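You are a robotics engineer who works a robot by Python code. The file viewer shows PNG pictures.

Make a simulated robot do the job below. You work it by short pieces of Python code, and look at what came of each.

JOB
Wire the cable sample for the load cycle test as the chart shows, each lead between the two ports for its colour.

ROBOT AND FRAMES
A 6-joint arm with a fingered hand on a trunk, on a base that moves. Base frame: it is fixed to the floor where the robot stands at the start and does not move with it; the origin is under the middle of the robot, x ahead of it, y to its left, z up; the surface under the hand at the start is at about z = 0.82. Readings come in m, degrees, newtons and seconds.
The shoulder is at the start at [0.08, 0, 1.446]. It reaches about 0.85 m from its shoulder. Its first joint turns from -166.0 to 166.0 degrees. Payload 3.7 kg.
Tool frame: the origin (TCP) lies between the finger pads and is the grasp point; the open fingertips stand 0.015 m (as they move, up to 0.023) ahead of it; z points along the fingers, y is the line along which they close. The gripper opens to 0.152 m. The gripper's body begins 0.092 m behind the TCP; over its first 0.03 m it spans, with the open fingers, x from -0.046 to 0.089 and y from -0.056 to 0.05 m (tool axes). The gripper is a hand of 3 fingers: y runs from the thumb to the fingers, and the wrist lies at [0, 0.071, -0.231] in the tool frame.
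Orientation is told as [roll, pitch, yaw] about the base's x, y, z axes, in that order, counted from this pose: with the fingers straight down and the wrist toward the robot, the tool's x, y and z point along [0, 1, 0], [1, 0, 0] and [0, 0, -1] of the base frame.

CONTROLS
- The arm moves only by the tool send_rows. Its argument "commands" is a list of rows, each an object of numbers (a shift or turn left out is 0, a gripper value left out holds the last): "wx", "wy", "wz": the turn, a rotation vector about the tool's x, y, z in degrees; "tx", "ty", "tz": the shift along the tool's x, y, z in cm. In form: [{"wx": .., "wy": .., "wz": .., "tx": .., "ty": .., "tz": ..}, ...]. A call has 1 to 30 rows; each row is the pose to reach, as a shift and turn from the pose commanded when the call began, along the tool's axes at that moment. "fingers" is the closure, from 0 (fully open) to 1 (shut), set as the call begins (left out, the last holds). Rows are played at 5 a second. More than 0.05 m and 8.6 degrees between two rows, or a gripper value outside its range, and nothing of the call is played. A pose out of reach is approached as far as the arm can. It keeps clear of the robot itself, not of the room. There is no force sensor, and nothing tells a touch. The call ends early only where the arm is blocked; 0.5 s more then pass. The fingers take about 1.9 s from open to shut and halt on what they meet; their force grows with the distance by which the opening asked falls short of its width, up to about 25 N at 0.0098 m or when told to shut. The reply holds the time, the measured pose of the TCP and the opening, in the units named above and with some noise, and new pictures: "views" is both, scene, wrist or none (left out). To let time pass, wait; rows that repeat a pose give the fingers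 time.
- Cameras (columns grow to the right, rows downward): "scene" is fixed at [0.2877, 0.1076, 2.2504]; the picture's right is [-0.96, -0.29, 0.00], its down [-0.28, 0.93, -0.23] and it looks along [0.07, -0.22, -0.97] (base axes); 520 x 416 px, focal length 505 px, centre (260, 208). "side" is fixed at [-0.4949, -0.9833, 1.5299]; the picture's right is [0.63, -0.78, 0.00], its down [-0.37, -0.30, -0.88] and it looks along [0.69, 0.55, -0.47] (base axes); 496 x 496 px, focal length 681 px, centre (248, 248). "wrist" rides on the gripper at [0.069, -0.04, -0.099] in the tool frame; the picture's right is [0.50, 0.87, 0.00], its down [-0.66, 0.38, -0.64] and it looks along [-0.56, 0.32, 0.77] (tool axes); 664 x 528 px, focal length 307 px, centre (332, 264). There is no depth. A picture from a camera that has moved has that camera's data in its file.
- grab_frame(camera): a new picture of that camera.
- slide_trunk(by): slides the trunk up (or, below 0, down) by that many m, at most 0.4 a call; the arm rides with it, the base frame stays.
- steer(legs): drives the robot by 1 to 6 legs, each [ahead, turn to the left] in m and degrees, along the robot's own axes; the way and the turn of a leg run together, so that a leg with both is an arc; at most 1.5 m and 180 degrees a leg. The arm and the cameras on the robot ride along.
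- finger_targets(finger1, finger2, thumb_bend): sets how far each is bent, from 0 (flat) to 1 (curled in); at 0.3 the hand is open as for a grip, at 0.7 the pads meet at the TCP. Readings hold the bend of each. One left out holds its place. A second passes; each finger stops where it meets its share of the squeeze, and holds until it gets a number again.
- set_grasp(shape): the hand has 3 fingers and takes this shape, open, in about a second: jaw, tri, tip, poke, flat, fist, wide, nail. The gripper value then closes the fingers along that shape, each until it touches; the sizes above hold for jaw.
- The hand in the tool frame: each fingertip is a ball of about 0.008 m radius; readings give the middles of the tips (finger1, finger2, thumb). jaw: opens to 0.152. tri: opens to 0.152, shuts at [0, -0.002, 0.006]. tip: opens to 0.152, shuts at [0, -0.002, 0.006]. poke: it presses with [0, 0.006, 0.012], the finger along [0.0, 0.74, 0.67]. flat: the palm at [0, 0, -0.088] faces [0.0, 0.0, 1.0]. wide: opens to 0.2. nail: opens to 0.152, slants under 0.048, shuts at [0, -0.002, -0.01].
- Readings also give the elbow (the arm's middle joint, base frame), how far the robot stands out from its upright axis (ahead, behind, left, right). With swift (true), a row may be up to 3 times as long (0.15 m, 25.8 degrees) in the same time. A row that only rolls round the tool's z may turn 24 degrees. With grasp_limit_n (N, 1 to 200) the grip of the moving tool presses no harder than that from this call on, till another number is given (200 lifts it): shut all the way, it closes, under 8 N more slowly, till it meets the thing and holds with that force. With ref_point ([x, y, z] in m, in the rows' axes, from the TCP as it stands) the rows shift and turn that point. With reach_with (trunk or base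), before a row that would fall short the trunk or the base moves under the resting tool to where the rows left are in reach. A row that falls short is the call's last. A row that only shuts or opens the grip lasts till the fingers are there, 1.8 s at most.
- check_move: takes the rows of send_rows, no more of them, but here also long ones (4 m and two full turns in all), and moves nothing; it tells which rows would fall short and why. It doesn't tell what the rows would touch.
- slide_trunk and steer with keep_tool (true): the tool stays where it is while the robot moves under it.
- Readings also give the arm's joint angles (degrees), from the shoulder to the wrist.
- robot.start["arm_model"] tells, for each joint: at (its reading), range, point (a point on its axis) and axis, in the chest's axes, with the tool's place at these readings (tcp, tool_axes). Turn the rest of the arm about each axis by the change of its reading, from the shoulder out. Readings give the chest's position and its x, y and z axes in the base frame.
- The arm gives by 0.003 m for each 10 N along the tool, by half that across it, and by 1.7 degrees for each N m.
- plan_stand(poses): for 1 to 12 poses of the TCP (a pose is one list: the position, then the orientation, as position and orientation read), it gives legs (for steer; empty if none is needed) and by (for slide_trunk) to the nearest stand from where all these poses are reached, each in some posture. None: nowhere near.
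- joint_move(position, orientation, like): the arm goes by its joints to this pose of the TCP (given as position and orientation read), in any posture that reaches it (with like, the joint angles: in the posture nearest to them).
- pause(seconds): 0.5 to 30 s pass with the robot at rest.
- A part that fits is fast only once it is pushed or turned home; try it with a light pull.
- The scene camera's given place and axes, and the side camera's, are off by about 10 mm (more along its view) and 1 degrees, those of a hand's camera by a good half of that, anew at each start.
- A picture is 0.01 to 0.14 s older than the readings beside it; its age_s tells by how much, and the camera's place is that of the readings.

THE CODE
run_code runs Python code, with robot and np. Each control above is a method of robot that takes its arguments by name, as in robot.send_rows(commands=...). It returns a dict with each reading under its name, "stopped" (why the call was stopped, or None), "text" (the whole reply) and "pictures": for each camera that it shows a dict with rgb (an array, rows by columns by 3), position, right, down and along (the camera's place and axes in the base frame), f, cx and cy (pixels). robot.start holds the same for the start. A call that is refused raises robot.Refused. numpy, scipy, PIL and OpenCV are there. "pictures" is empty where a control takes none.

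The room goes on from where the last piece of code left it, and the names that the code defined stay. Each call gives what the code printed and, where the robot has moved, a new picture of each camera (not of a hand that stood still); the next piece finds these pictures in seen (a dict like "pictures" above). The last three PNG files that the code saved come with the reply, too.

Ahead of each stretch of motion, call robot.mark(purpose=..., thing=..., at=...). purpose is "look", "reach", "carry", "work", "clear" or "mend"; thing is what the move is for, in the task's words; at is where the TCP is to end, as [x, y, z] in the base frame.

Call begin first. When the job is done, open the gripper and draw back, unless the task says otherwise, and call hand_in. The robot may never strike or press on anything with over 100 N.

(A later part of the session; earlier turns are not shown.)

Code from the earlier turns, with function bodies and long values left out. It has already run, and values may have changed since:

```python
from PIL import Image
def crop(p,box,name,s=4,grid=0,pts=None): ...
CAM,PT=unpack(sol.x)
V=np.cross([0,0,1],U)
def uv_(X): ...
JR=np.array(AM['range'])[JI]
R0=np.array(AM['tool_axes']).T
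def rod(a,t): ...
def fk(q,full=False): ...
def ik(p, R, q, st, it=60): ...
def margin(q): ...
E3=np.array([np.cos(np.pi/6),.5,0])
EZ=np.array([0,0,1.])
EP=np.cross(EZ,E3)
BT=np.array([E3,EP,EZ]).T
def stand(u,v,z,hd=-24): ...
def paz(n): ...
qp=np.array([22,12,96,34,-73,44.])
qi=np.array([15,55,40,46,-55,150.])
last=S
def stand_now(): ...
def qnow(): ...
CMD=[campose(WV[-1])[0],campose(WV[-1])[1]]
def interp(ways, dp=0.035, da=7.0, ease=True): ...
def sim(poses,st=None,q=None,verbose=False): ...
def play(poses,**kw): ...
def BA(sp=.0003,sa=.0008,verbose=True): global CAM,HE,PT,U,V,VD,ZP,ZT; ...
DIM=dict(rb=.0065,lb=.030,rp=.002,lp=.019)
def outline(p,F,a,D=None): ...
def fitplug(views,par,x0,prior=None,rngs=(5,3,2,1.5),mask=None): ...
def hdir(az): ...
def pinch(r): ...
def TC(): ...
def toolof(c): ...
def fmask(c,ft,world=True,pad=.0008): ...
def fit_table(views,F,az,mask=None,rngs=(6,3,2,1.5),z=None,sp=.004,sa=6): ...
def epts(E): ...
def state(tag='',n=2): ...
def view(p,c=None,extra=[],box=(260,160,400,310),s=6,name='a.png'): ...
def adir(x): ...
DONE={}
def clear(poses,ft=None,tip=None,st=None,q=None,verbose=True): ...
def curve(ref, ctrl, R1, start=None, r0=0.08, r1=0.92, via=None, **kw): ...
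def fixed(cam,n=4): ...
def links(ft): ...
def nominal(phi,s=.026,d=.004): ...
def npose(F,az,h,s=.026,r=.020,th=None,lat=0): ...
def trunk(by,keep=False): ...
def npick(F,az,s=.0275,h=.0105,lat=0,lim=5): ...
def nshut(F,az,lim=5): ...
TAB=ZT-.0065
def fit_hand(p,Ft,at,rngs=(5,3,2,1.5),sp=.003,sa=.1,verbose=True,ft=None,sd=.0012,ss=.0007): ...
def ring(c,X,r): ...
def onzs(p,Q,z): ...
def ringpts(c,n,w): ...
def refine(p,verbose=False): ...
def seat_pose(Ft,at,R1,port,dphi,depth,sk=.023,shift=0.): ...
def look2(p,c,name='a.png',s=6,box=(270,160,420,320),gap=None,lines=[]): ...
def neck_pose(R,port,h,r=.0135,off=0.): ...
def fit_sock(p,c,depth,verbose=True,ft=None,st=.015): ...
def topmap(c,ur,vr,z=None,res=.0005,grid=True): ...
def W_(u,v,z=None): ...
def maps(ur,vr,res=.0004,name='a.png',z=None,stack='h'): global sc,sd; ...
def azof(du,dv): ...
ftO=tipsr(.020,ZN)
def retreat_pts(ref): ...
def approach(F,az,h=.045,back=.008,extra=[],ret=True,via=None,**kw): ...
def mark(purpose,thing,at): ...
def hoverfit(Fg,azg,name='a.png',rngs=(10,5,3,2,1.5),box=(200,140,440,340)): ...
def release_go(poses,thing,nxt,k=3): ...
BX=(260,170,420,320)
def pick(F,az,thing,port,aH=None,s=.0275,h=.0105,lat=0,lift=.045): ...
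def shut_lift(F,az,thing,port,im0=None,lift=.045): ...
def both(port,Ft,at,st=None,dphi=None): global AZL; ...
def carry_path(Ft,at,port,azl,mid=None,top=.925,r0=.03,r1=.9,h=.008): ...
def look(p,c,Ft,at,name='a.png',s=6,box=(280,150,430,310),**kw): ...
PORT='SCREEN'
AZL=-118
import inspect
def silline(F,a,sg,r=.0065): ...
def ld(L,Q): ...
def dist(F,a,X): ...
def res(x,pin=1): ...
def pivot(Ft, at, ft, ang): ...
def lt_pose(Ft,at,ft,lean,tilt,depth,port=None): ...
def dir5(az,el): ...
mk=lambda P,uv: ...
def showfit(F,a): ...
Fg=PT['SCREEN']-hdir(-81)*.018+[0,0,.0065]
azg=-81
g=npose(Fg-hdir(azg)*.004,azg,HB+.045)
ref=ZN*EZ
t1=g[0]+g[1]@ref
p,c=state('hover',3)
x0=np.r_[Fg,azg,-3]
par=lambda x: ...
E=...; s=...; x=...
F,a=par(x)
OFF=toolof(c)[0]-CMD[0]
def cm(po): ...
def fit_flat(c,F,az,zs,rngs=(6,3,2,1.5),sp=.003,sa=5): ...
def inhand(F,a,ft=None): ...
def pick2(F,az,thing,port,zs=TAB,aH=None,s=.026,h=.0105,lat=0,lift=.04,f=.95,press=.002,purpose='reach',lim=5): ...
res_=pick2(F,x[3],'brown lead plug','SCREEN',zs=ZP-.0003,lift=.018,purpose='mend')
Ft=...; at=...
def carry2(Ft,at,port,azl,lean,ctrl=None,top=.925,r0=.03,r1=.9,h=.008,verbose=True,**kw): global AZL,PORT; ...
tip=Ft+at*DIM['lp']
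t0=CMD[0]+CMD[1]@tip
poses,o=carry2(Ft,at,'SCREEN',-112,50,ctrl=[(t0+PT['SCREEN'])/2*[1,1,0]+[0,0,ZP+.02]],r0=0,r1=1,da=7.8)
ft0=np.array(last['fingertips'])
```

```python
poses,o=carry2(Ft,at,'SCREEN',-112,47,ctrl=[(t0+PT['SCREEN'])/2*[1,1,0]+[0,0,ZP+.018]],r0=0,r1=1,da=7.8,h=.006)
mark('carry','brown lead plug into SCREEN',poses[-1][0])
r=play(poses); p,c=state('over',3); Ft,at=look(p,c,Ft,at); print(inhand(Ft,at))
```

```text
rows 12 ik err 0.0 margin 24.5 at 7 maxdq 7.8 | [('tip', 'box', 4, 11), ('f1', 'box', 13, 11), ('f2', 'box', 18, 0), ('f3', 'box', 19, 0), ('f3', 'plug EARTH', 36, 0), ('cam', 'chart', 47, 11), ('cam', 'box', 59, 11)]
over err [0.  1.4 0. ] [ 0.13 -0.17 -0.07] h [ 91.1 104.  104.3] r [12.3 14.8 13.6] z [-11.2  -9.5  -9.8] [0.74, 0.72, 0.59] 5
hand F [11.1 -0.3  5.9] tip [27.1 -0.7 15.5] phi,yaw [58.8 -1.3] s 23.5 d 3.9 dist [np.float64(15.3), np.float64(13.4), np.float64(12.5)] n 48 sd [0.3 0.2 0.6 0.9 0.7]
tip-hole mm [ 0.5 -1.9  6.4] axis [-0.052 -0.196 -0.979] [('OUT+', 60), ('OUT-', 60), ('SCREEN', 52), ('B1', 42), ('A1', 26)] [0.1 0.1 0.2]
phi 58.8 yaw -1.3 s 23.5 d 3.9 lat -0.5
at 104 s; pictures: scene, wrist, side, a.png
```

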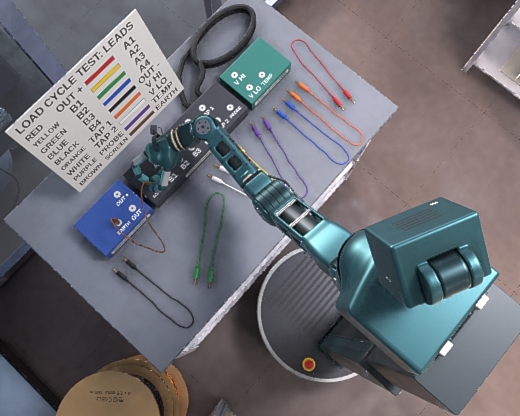

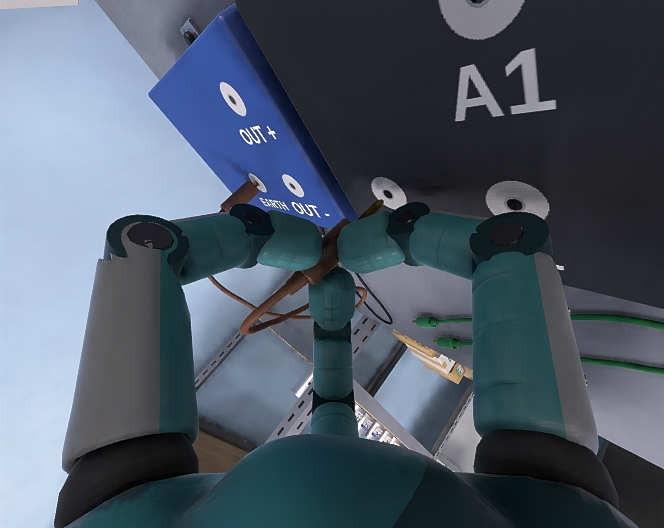

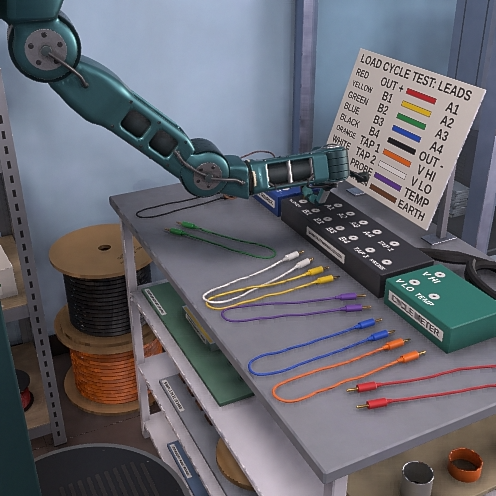

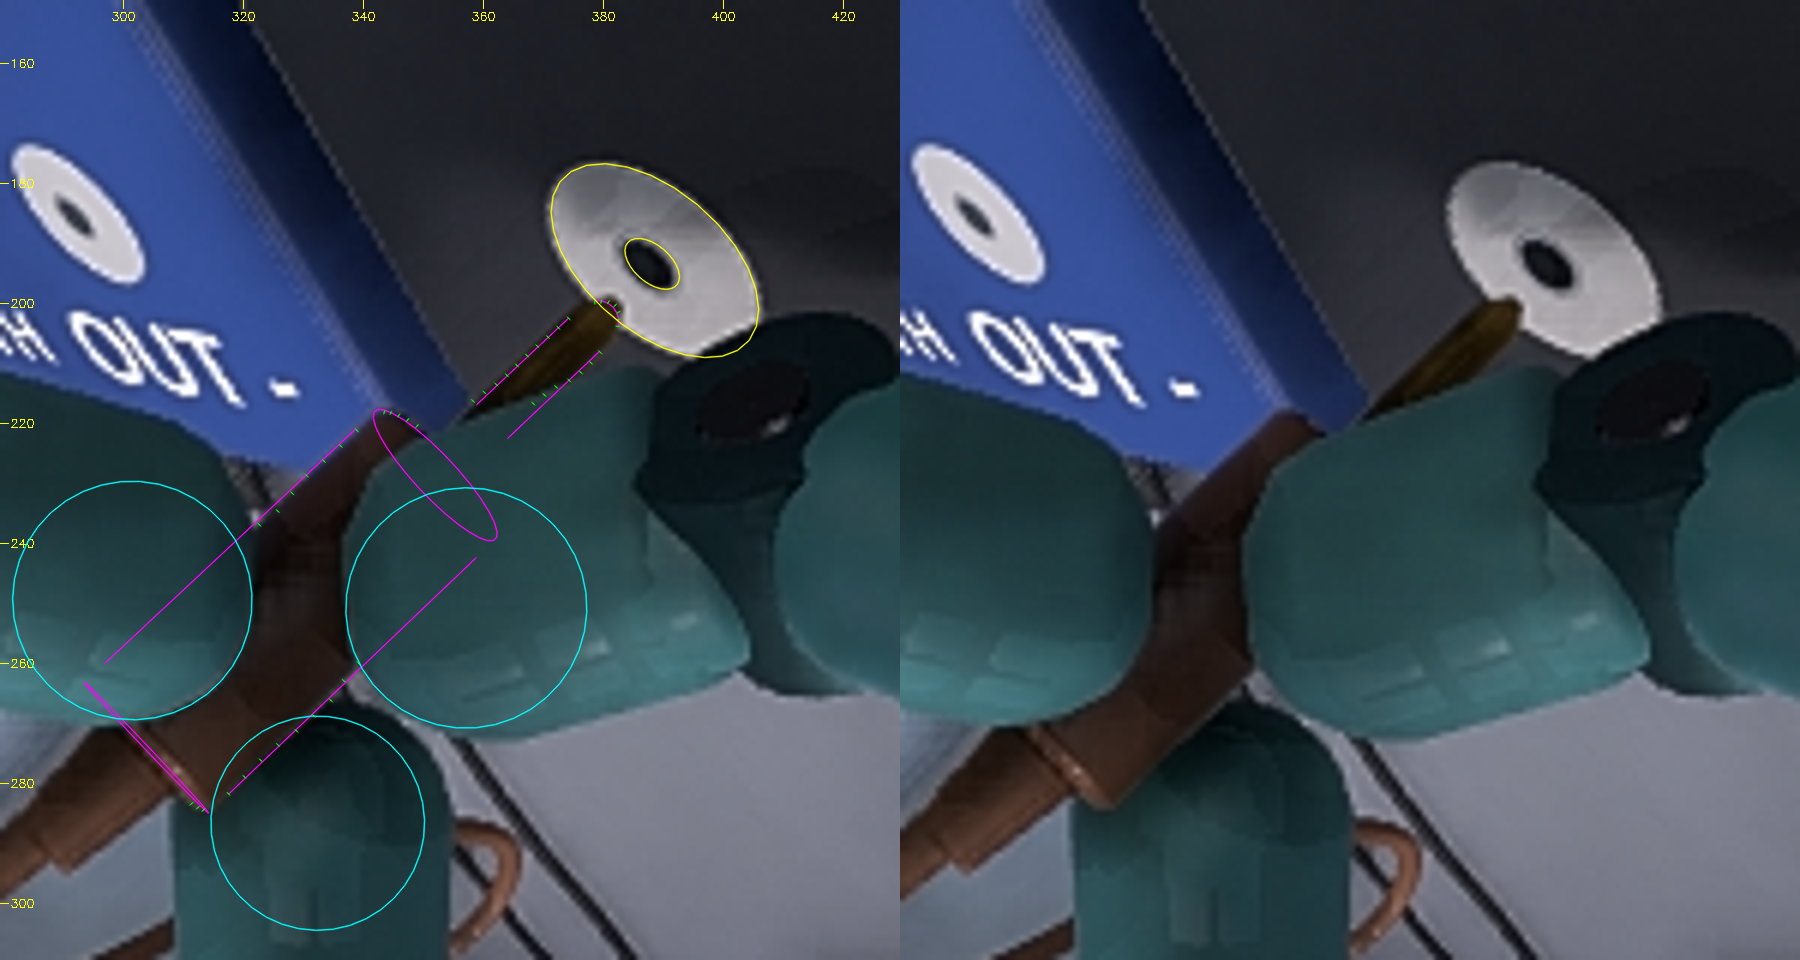

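```python
Ft,at=look(p,c,BT@np.array([.0107,.0007,.0063]),adir(np.radians([56.8,.2])),sp=.0006,sa=.018); print(inhand(Ft,at))
OFF=toolof(c)[0]-CMD[0]; ft0=np.array(last['fingertips']); phi=np.degrees(np.arccos(at[2])); T0=phi-47
def enter_seq(T0,L0=47):
    return [(L0,T0,-.003),(L0,T0,-.0005),(L0,T0,.0015),(L0-1.5,T0*.8,.0035),(L0-5,T0*.5,.006),(L0-9,T0*.2,.009),(L0-13,0,.011)]
poses=[cm(lt_pose(Ft,at,ft0,*s_)) for s_ in enter_seq(T0)]; clear(poses)
mark('work','brown lead plug into SCREEN',poses[-1][0])
r=play(poses); p,c=state('in',2)
def sock(p,c,g,name='a.png'):
    dep,F,a,E=fit_sock(p,c,g); t_,R=toolof(c); print(inhand(R.T@(F-t_),R.T@a))
    box=(270,160,420,310); im=view(p,extra=outline(c,F,a)+epts(E),box=box,s=5,name=None)
    im=np.hstack([im,crop(p,box,None,5)])
    if name: Image.fromarray(im).save(name)
    return dep,F,a,im
dep,F,a,_=sock(p,c,(.006,.009,.011,.013))
```

```text
hand F [11.  -0.1  6.3] tip [26.9 -0.4 16.1] phi,yaw [58.4 -1.1] s 23.7 d 4.2 dist [np.float64(15.6), np.float64(13.3), np.float64(12.8)] n 48 sd [0.2 0.2 0.5 0.8 0.6]
tip-hole mm [ 0.4 -1.3  6.1] axis [-0.053 -0.189 -0.981] [('OUT+', 60), ('OUT-', 60), ('SCREEN', 52), ('B1', 42), ('A1', 26)] [0.1 0.1 0.2]
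phi 58.4 yaw -1.1 s 23.7 d 4.1 lat -0.3
Traceback (most recent call last):
  File "code43", line 30, in clear
    st=st or stand_now(); o=sim(poses,st,q); ft=last['fingertips'] if ft is None else ft; best={}
                            ~~~^^^^^^^^^^^^
  File "code12", line 29, in sim
    q,e=ik(p,R,q,st); o.append(np.r_[q,e*1000,margin(q)])
        ~~^^^^^^^^^^
  File "code5", line 19, in ik
    t,Rq,P,A=fk(q,True); e=np.r_[p-t,0.3*Rot.from_matrix(R@Rq.T).as_rotvec()]
             ~~^^^^^^^^
  File "code5", line 13, in fk
    return (R@T0+t,R@R0,np.array(P),np.array(A)) if full else (R@T0+t,R@R0)
            ~^~~
ValueError: matmul: Input operand 1 does not have enough dimensions (has 0, gufunc core with signature (n?,k),(k,m?)->(n?,m?) requires 1)
at 104 s; pictures: a.png
```

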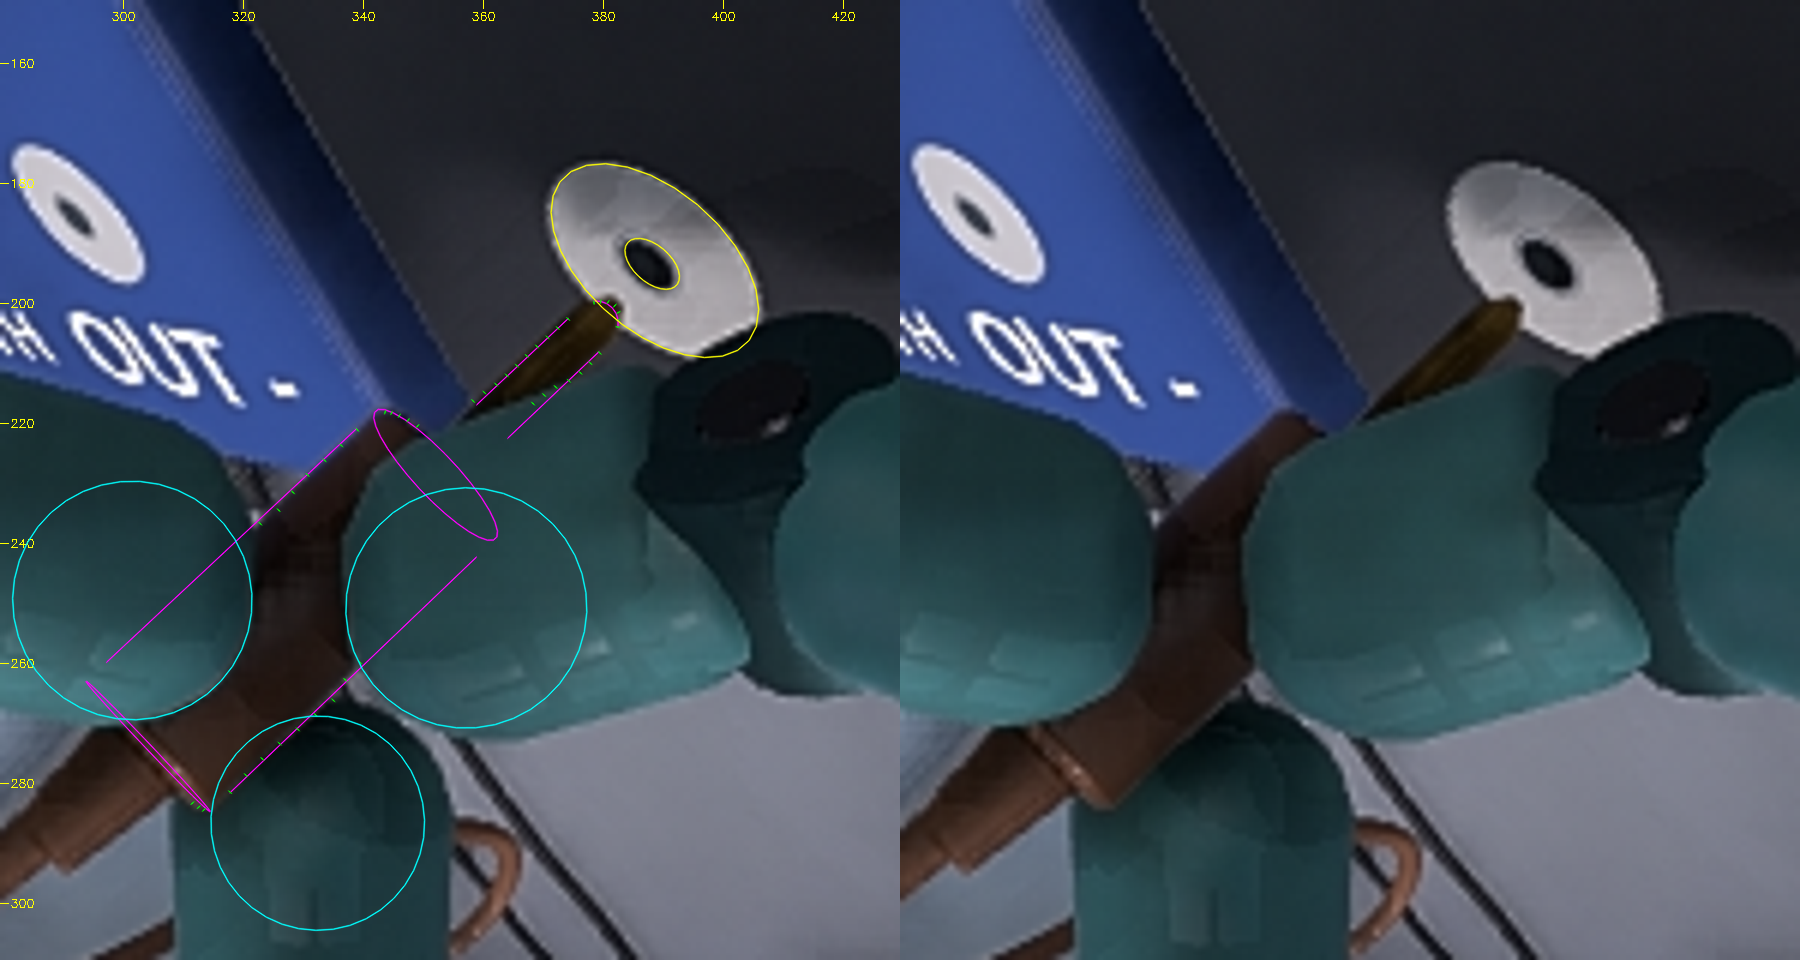

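```python
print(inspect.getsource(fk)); print(robot.start['arm_model']['tcp'], R0)
T0=np.array(robot.start['arm_model']['tcp'])
import types
used=set()
def walk(co):
    import dis
    for i in dis.get_instructions(co):
        if i.opname=='LOAD_GLOBAL': used.add(i.argval)
    for k in co.co_consts:
        if isinstance(k,types.CodeType): walk(k)
for k,v in list(globals().items()):
    if isinstance(v,types.FunctionType) and v.__name__!='<lambda>': walk(v.__code__)
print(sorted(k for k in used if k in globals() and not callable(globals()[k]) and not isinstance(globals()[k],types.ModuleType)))
clear([tuple(CMD)]); print(qnow(), sim([tuple(CMD)],stand_now(),None))
```

```text
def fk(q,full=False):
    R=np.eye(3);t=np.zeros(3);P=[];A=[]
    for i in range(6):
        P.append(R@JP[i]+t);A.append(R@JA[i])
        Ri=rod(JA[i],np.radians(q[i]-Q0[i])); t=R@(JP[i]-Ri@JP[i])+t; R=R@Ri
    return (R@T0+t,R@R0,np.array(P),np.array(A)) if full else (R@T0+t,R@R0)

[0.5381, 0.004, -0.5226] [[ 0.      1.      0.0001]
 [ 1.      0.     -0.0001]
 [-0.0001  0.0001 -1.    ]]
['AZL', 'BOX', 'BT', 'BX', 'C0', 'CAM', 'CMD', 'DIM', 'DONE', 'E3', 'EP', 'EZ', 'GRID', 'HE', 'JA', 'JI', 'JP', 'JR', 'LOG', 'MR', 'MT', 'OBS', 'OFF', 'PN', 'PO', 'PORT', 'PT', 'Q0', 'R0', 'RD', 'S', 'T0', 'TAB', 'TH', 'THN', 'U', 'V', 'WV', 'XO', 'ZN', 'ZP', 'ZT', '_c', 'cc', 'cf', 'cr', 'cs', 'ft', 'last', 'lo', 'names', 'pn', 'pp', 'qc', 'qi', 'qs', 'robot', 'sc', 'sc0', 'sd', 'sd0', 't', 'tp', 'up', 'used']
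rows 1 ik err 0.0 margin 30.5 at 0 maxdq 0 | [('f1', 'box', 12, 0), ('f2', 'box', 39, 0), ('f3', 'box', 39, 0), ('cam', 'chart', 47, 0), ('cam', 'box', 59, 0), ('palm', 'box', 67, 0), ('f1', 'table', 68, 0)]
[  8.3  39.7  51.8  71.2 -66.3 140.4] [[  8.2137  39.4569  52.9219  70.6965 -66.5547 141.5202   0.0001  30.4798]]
at 104 s; pictures: none, as the robot has not moved
```

```python
def enter_seq(tl,L0=47):
    return [(L0,tl,-.003),(L0,tl,-.0005),(L0,tl,.0015),(L0-1.5,tl*.8,.0035),(L0-5,tl*.5,.006),(L0-9,tl*.2,.009),(L0-13,0,.011)]
def sock(p,c,g,name='a.png'):
    dep,F,a,E=fit_sock(p,c,g); t_,R=toolof(c); print(inhand(R.T@(F-t_),R.T@a))
    box=(270,160,420,310); im=view(p,extra=outline(c,F,a)+epts(E),box=box,s=5,name=None)
    im=np.hstack([im,crop(p,box,None,5)])
    if name: Image.fromarray(im).save(name)
    return dep,F,a,im
poses=[cm(lt_pose(Ft,at,ft0,*s_)) for s_ in enter_seq(phi-47)]; clear(poses)
mark('work','brown lead plug into SCREEN',poses[-1][0])
r=play(poses); p,c=state('in',2)
dep,F,a,_=sock(p,c,(.006,.009,.011,.013))
```

```text
rows 7 ik err 0.0 margin 22.5 at 6 maxdq 5.0 | [('f1', 'box', 3, 5), ('f3', 'box', 22, 6), ('f2', 'box', 23, 6), ('cam', 'chart', 45, 2), ('cam', 'box', 50, 2), ('f1', 'table', 59, 5), ('palm', 'box', 60, 2)]
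in err [0.6 1.1 0.4] [-0.02 -0.09  0.15] h [79.8 88.5 88.2] r [11.7 14.8 13.6] z [-11.9  -9.5  -9.8] [0.74, 0.72, 0.59] 5
depth 7.0 tilt [ 1.5 -0.2] score 17.8 s of balls [12.5 21.5 20.6] dist [20.6 11.7 14.2] axis off pair line -3.8
phi 33.6 yaw -2.7 s 21.0 d 3.7 lat 1.3
at 106 s; pictures: scene, wrist, side, a.png
```

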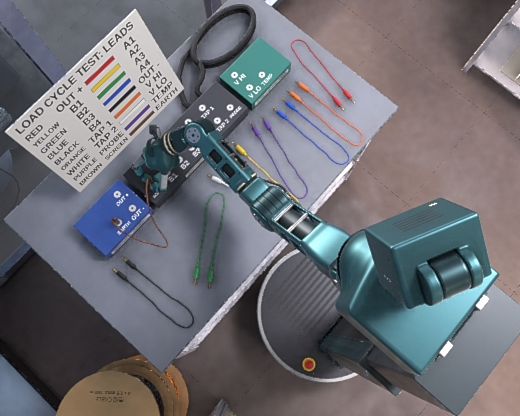

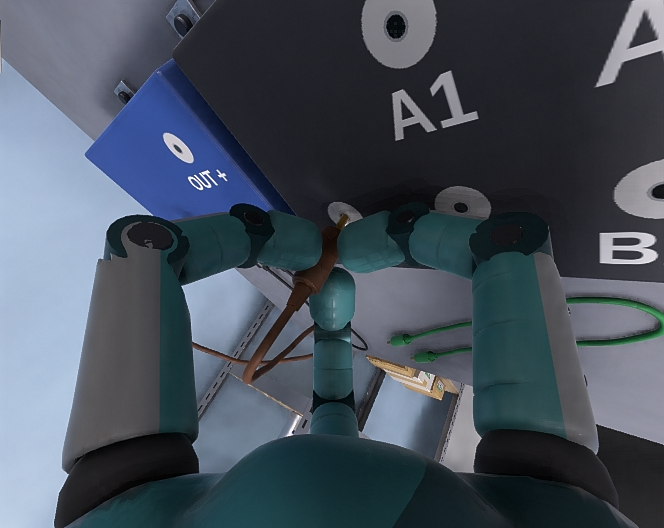

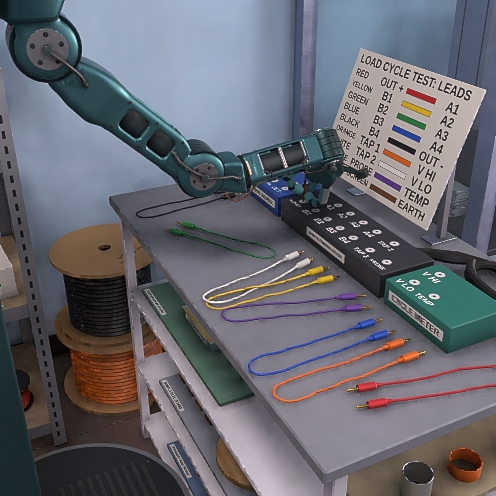

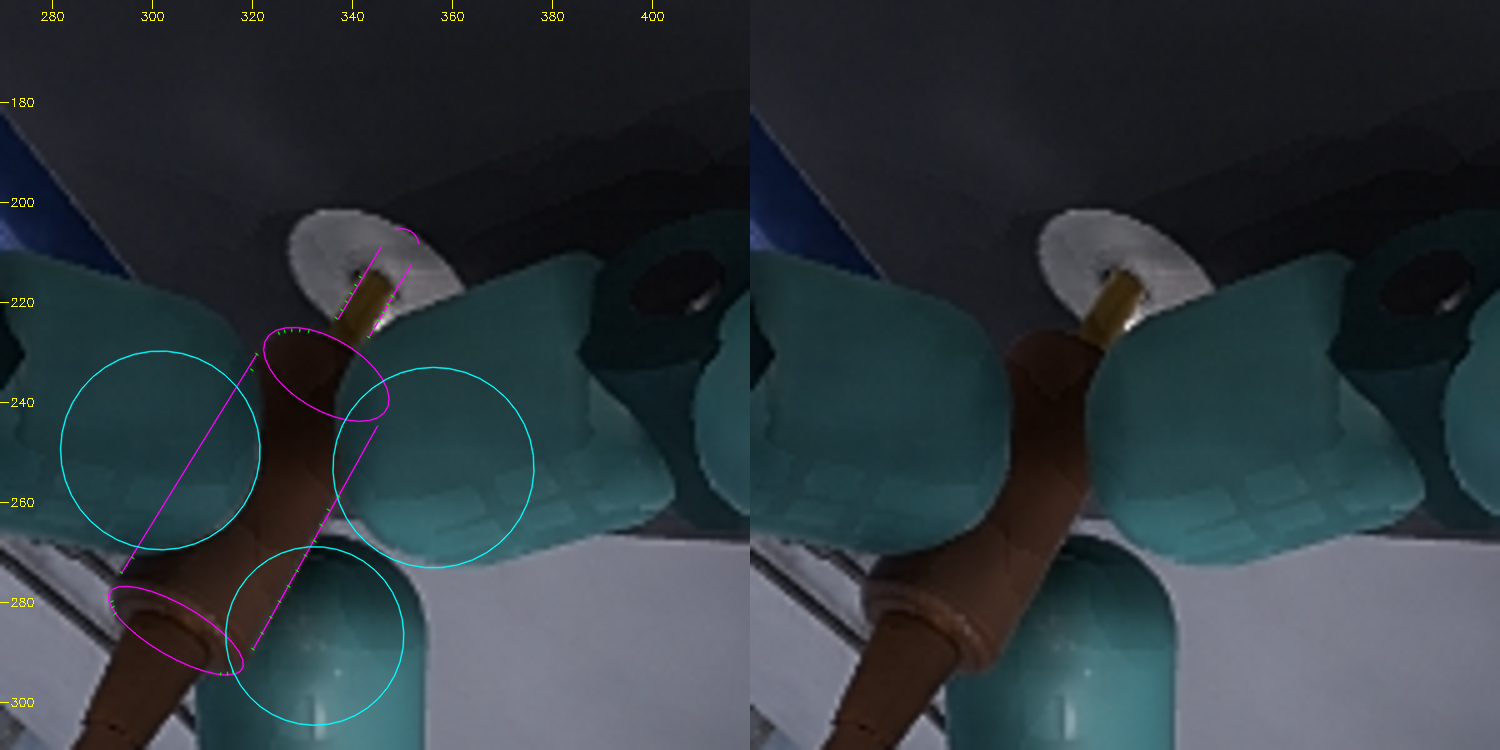

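```python
t_,R=toolof(c); F2,a2=R.T@(F-t_),R.T@a; ft2=np.array(last['fingertips'])
def about(po,Kt,dlean,dz):
    # turn the hand about the pinch (tool point Kt) toward upright and sink it
    p_,R_=po; Kw=p_+R_@Kt; ax=np.cross(hdir(AZL),EZ); Rn=rod(ax,np.radians(dlean))@R_
    return Kw-Rn@Kt+[0,0,-dz],Rn
m_=(ft2[1]+ft2[2])/2; K_=F2+a2*((m_-F2)@a2); K_=K_+(m_-K_)*.44
po0=(CMD[0].copy(),CMD[1].copy())
poses=[about(po0,K_,dl,dz) for dl,dz in [(3.5,.001),(6.5,.003),(7,.0055),(7,.008),(7,.010),(7,.011)]]
print([round(np.degrees(np.arccos(-P[1][2,2])),1) for P in poses]); clear(poses[:4])
r=play(poses,grasp_limit_n=12); p,c=state('push',2)
dep,F,a,_=sock(p,c,(.008,.011,.013,.015))
```

```text
[np.float64(30.5), np.float64(27.5), np.float64(27.0), np.float64(27.0), np.float64(27.0), np.float64(27.0)]
rows 4 ik err 0.0 margin 19.7 at 1 maxdq 3.6 | [('f1', 'box', 2, 3), ('f3', 'box', 14, 3), ('f2', 'box', 15, 3), ('cam', 'chart', 53, 3), ('f1', 'table', 58, 3), ('palm', 'box', 67, 3), ('f3', 'table', 70, 3)]
push err [1.3 3.2 2.4] [-0.04  0.01  0.21] h [76.9 79.8 79.9] r [ 6.9 14.8 12.1] z [-13.6  -9.5 -10.8] [0.77, 0.72, 0.59] 4
depth 12.7 tilt [1.  0.1] score 9.8 s of balls [15.3 18.2 18.1] dist [15.6 11.9 12.2] axis off pair line -2.2
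phi 26.4 yaw -1.9 s 18.1 d 2.2 lat 0.0
at 108 s; pictures: scene, wrist, side, a.png
```

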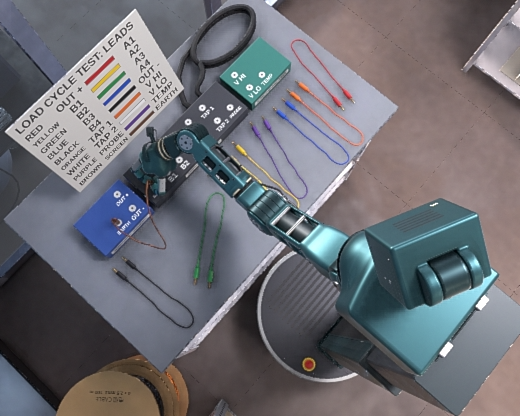

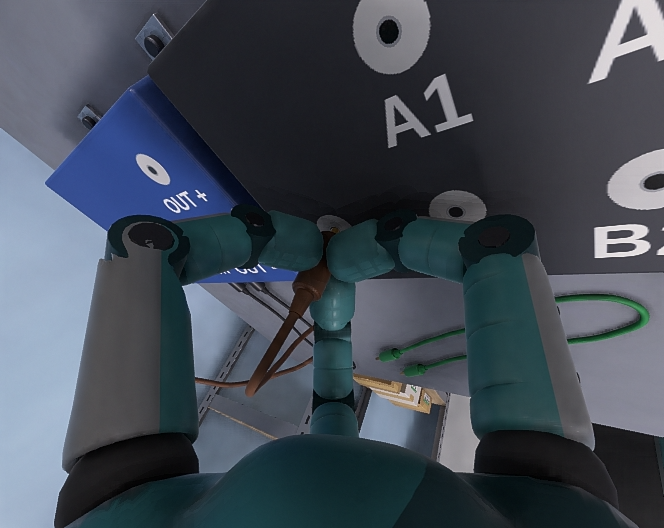

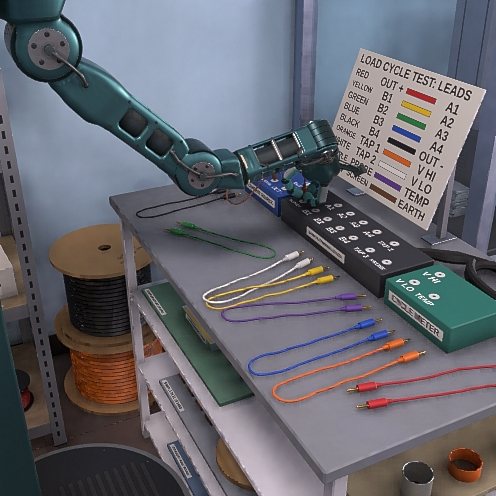

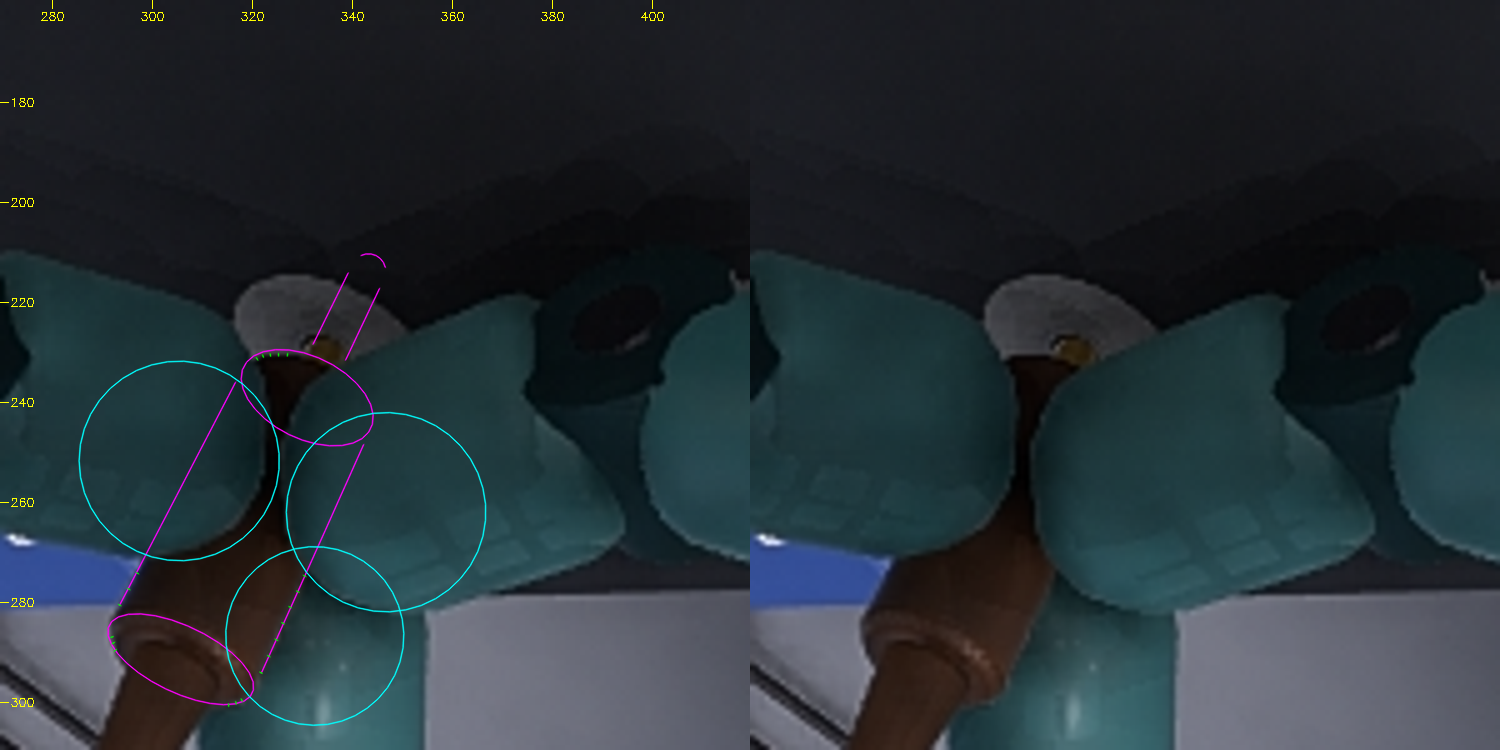

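```python
t_,R=toolof(c); F2,a2=R.T@(F-t_),R.T@a; ft2=np.array(last['fingertips'])
m_=(ft2[1]+ft2[2])/2; K_=F2+a2*((m_-F2)@a2); K_=K_+(m_-K_)*.44
po0=(CMD[0].copy(),CMD[1].copy())
poses=[about(po0,K_,dl,dz) for dl,dz in [(4,0),(8,.001),(10,.0025),(10,.004)]]
clear(poses)
r=play(poses,grasp_limit_n=12); p,c=state('push2',2)
dep,F,a,_=sock(p,c,(.011,.013,.015))
```

```text
rows 4 ik err 0.0 margin 17.2 at 2 maxdq 4.8 | [('f1', 'box', 6, 0), ('f2', 'box', 7, 3), ('f3', 'box', 8, 3), ('cam', 'chart', 55, 0), ('f1', 'table', 61, 0), ('f2', 'table', 63, 3), ('f3', 'table', 64, 3)]
push2 err [1.7 4.  3.8] [ 0.21 -0.37 -0.22] h [76.8 77.1 77.3] r [ 6.9 14.8 13.9] z [-13.6  -9.5  -9.8] [0.76, 0.72, 0.59] 5
depth 13.5 tilt [ 1.5 -0.2] score 12.6 s of balls [16.  16.5 16.1] dist [15.2 11.6 13.3] axis off pair line -0.6
phi 16.9 yaw -1.9 s 16.3 d 0.5 lat 0.8
at 110 s; pictures: scene, wrist, side, a.png
```

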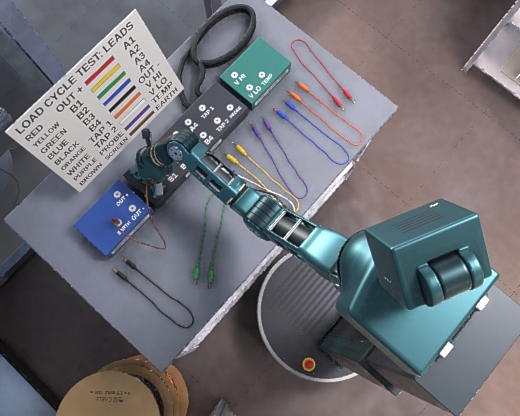

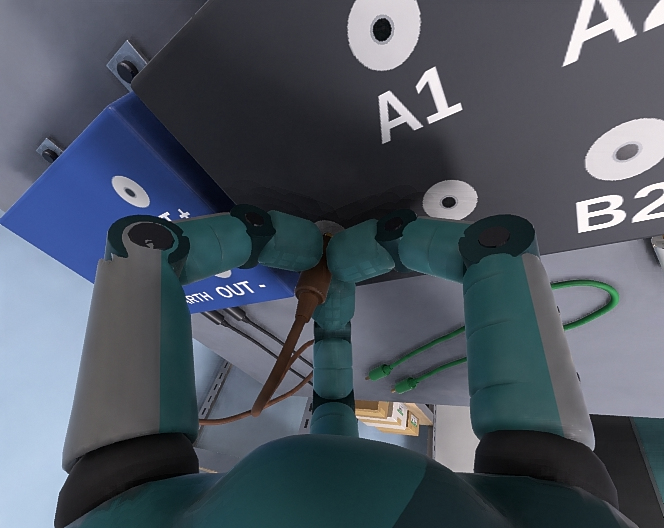

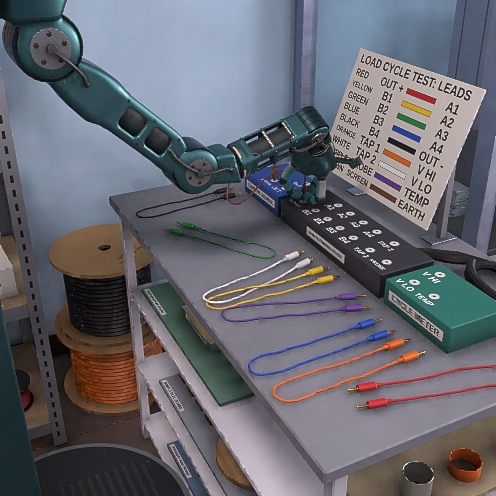

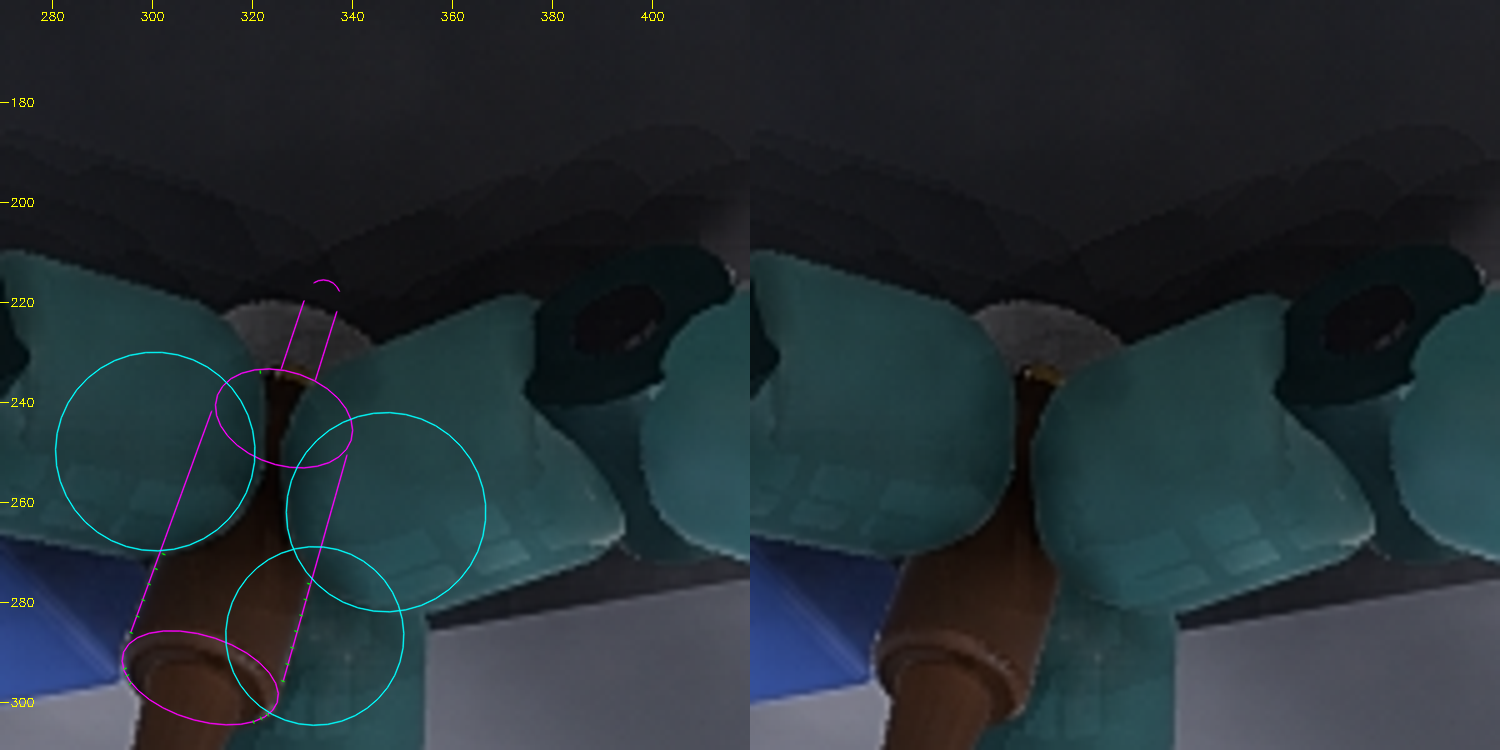

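```python
po0=(CMD[0].copy(),CMD[1].copy()); sh=np.array([.0012,.0018,0])
r=play([(po0[0]+sh*.7+[0,0,.0035],po0[1]),(po0[0]+sh+[0,0,.0068],po0[1])],grasp_limit_n=5); p,c=state('pull',2)
dep,F,a,_=sock(p,c,(.011,.013,.015))
```

```text
pull err [ 0.3  2.3 -2. ] [ 0.05  0.05 -0.25] h [77.  78.1 78.2] r [ 8.1 14.7 13.9] z [-13.1  -9.6  -9.8] [0.76, 0.72, 0.59] 5
depth 13.3 tilt [ 1.1 -0.1] score 11.6 s of balls [16.  17.2 16.8] dist [16.2 11.9 13. ] axis off pair line -0.8
phi 16.7 yaw -1.8 s 17.0 d 0.7 lat 0.6
at 110 s; pictures: scene, wrist, side, a.png
```

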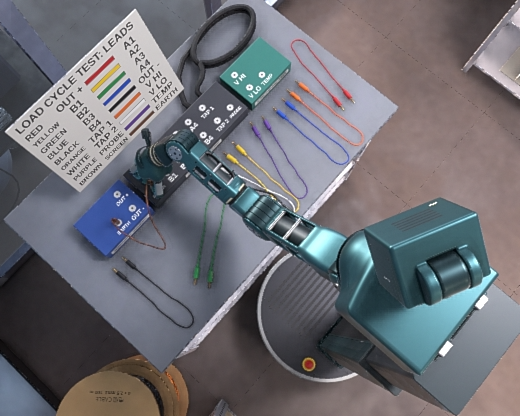

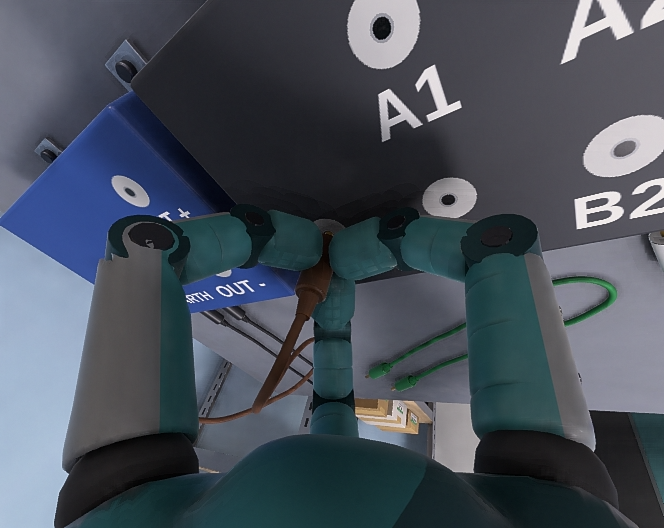

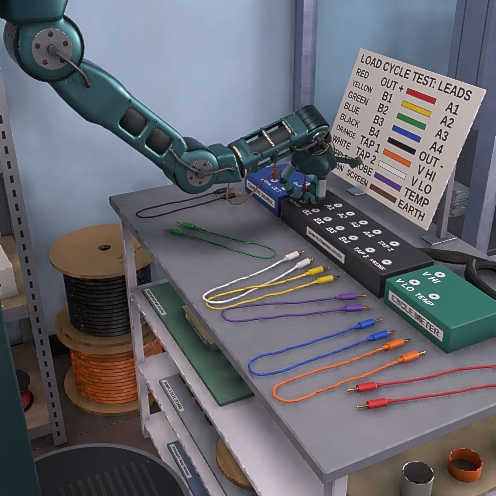

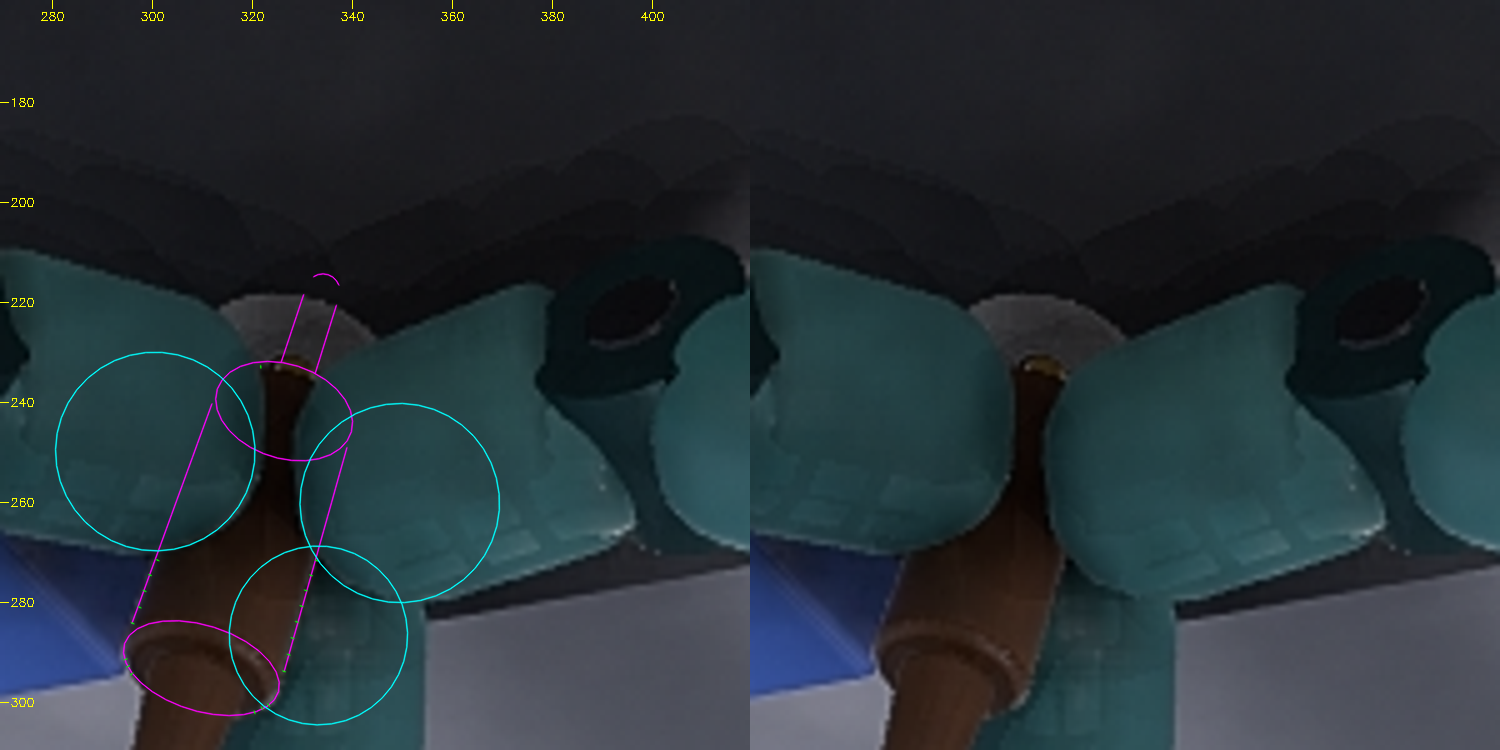

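```python
DONE['SCREEN']='brown'
print(JR,qp,qi,stand_now(),last.keys())
```

```text
[[-164.  164.]
 [ -66.  124.]
 [   2.  147.]
 [-164.  164.]
 [-115.   55.]
 [-172.  172.]] [ 22.  12.  96.  34. -73.  44.] [ 15.  55.  40.  46. -55. 150.] (0.0618, -0.0156, -24.0, 1.3103) dict_keys(['stopped', 'text', 'time', 'position', 'orientation', 'grip_width', 'shape', 'bend', 'fingertips', 'joint angles', 'elbow', "joints allow a turn about the tool's z of", 'trunk travel left (down, up)', 'robot x, y, heading', 'stands out', 'chest position', 'chest axes', 'pictures'])
at 110 s; pictures: none, as the robot has not moved
```

```python
def pickm(F,az,st,seeds=None):
    best=(-99,None)
    for q0 in seeds or [qp,np.array([0,30,80,-10,-85,110.]),np.array([0,30,80,10,-85,-60.]),np.array([0,30,80,0,-95,-140.])]:
        q=np.array(q0,float); m=99
        for h in (.06,.009):
            q,e=ik(*npose(F,az,h),q,st); m=min(m,margin(q)) if e<1e-4 else -99
        if m>best[0]: best=(m,q)
    return best
PL=[n for n in ['black1','black2','green1','green2','white1','white2','yellow1','yellow2','purple1','purple2','blue1','blue2','orange1','orange2','red1','red2']]
print('trunk',last['trunk travel left (down, up)'])
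print(' '*12,' '.join('%7s'%n for n in PL))
for u in (-.05,.066,.18,.3,.42):
    for z in (1.25,1.31,1.38,1.45):
        st=stand(u,-.64,z)
        print('%5.2f %5.2f '%(u,z),' '.join('%7d'%pickm(PT[n+'_t']-hdir(paz(n))*.0187,paz(n),st)[0] for n in PL))
```

```text
trunk [-0.671, 0.169]
              black1  black2  green1  green2  white1  white2 yellow1 yellow2 purple1 purple2   blue1   blue2 orange1 orange2    red1    red2
-0.05  1.25       12      11     -44     -47     -18     -20     -13     -10       1       0     -99     -99     -99     -99     -99     -99
-0.05  1.31       22      21     -33     -36     -10     -11      -4      -1       9      10     -99     -99     -99     -99     -99     -99
-0.05  1.38       35      33     -19     -22       1       0       7      10      22     -99     -99     -99     -99     -99     -99     -99
-0.05  1.45       44      47      -3      -7      15     -99     -99     -99     -99     -99     -99     -99     -99     -99     -99     -99
 0.07  1.25       24      21     -41     -47     -13     -17     -10      -9       0      -3     -10      -7      -2     -99     -99     -99
 0.07  1.31       34      32     -30     -35      -5      -9      -2      -1       7       5      -1       1     -99     -99     -99     -99
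 0.07  1.38       43      45     -16     -21       5       1       8       9      19      16      11     -99     -99     -99     -99     -99
 0.07  1.45      -99     -99     -99      -5      18      15      21      22      32      27     -99     -99     -99     -99     -99     -99
 0.18  1.25       38      36     -30     -37      -5     -10      -4      -4       2      -1     -11     -12     -11      -9      10      10
 0.18  1.31      -99      37     -19     -27       3      -2       4       4      11       8      -3      -4      -2       0      17     -99
 0.18  1.38      -99     -99     -99     -13      14       8      15      15      23      19       7       7       9     -99     -99     -99
 0.18  1.45      -99     -99     -99     -99      27      21      28      28      36      32      20     -99     -99     -99     -99     -99
 0.30  1.25      -99     -99     -99     -20       4      -1       4       3       8       4      -7     -10     -10     -11       0       2
 0.30  1.31      -99     -99     -99     -99      14       7      14      13      18      15       1      -1      -2      -3       7      11
 0.30  1.38      -99     -99     -99     -99      25      19      26      25      31      27      12       9       8       8      19      23
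 0.30  1.45      -99     -99     -99     -99      38      32      39      38      45      40      25      22      21      21     -99     -99
 0.42  1.25      -99     -99     -99     -99      16      10      14      13      15      11       0      -3      -5      -7     -12      -9
 0.42  1.31      -99     -99     -99     -99      26      19      24      23      26      23      10       6       4       1      -3      -1
 0.42  1.38      -99     -99     -99     -99      38      31      37      36      40      36      22      18      15      13       7      10
 0.42  1.45      -99     -99     -99     -99     -99      26      41      49      54      50      34      30      28      25     -99     -99
at 110 s; pictures: none, as the robot has not moved
```

```python
FN,AN=BT@np.array([.0107,0,.0063]),adir(np.radians([57,0]))
ftH=np.array([11.7*E3/1000-EZ*.0115,.0146*np.array([-.866,.5,0])-EZ*.0096,[0,-.0138,-.0097]])
def insposes(port,azl,Ft=FN,at=AN,ft=ftH,L0=47,L1=26):
    global AZL
    k=AZL; AZL=azl; tl=np.degrees(np.arccos(at[2]))-L0
    P=[lt_pose(Ft,at,ft,*s_,port=port) for s_ in [(L0,tl,-.025),(L0,tl,.002),(L1,0,.006),(L1,0,.015),(L1,0,-.03)]]; AZL=k; return P
def insm(port,azl,st,**kw):
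    q=qi; m=99
    for po in insposes(port,azl,**kw):
        q,e=ik(*po,q,st); m=min(m,margin(q),q[2]-6) if e<1e-4 else -99
        if m<0: break
    return m
PORDER=['OUT-','OUT+','A1','B1','A2','B2','A3','B3','A4','B4','TAP1','TAP2','PROBE','VHI','VLO','TEMP']
print(' '*11,' '.join('%8s'%n for n in PORDER))
for u in (.066,.18,.3,.42):
    for z in (1.25,1.31,1.38):
        st=stand(u,-.64,z); row=[]
        for n in PORDER:
            ok=[a for a in range(-70,-190,-10) if insm(n,a,st)>2]
            row.append('%8s'%('%d-%d'%(-ok[0],-ok[-1]) if ok else '.'))
        print('%5.2f %5.2f'%(u,z),' '.join(row))
```

```text
OUT-     OUT+       A1       B1       A2       B2       A3       B3       A4       B4     TAP1     TAP2    PROBE      VHI      VLO     TEMP
 0.07  1.25  100-110        .  120-120  100-120  120-130  110-120  130-130  110-130  130-140  120-130  140-140  130-140  140-150        .  150-160        .
 0.07  1.31  110-110  120-120  130-130  110-120  130-130  110-130  140-140  120-130  140-140  130-140  150-150  140-150  150-150        .  160-160  170-170
 0.07  1.38  120-120        .        .  120-130  140-140  130-130        .  130-140        .  140-150        .  150-150  160-160        .        .        .
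 0.18  1.25  100-100        .  120-120  100-110  120-120  100-110  120-120  100-120  120-130  110-120  130-130  110-130  120-130  150-150  130-140  140-150
 0.18  1.31  110-110        .  120-120  110-110        .  110-120  130-130  110-120  130-130  110-130  140-140  120-130  130-140        .  140-150  150-150
 0.18  1.38        .        .        .  120-120        .  120-120        .  120-130  140-140  130-130        .  130-140  140-150        .  150-150  160-160
 0.30  1.25        .        .        .  100-100        .  100-100        .  100-110  120-120  100-110  120-120  100-120  110-120  130-130  110-130  120-140
 0.30  1.31        .        .        .  110-110        .  110-110  120-120  110-110  120-120  110-120  130-130  110-120  110-130  140-140  120-140  130-140
 0.30  1.38        .        .        .        .        .  120-120        .  120-120        .  120-120        .  120-130  130-130        .  130-140  140-150
 0.42  1.25        .        .        .        .        .        .        .  100-100        .  100-100        .  100-110  100-110  120-120  100-120  110-120
 0.42  1.31        .        .        .        .        .        .        .  110-110        .  110-110  120-120  110-110  110-120  130-130  110-120  110-130
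 0.42  1.38        .        .        .        .        .        .        .        .        .        .        .  120-120  120-120        .  120-130  130-140
at 110 s; pictures: none, as the robot has not moved
```

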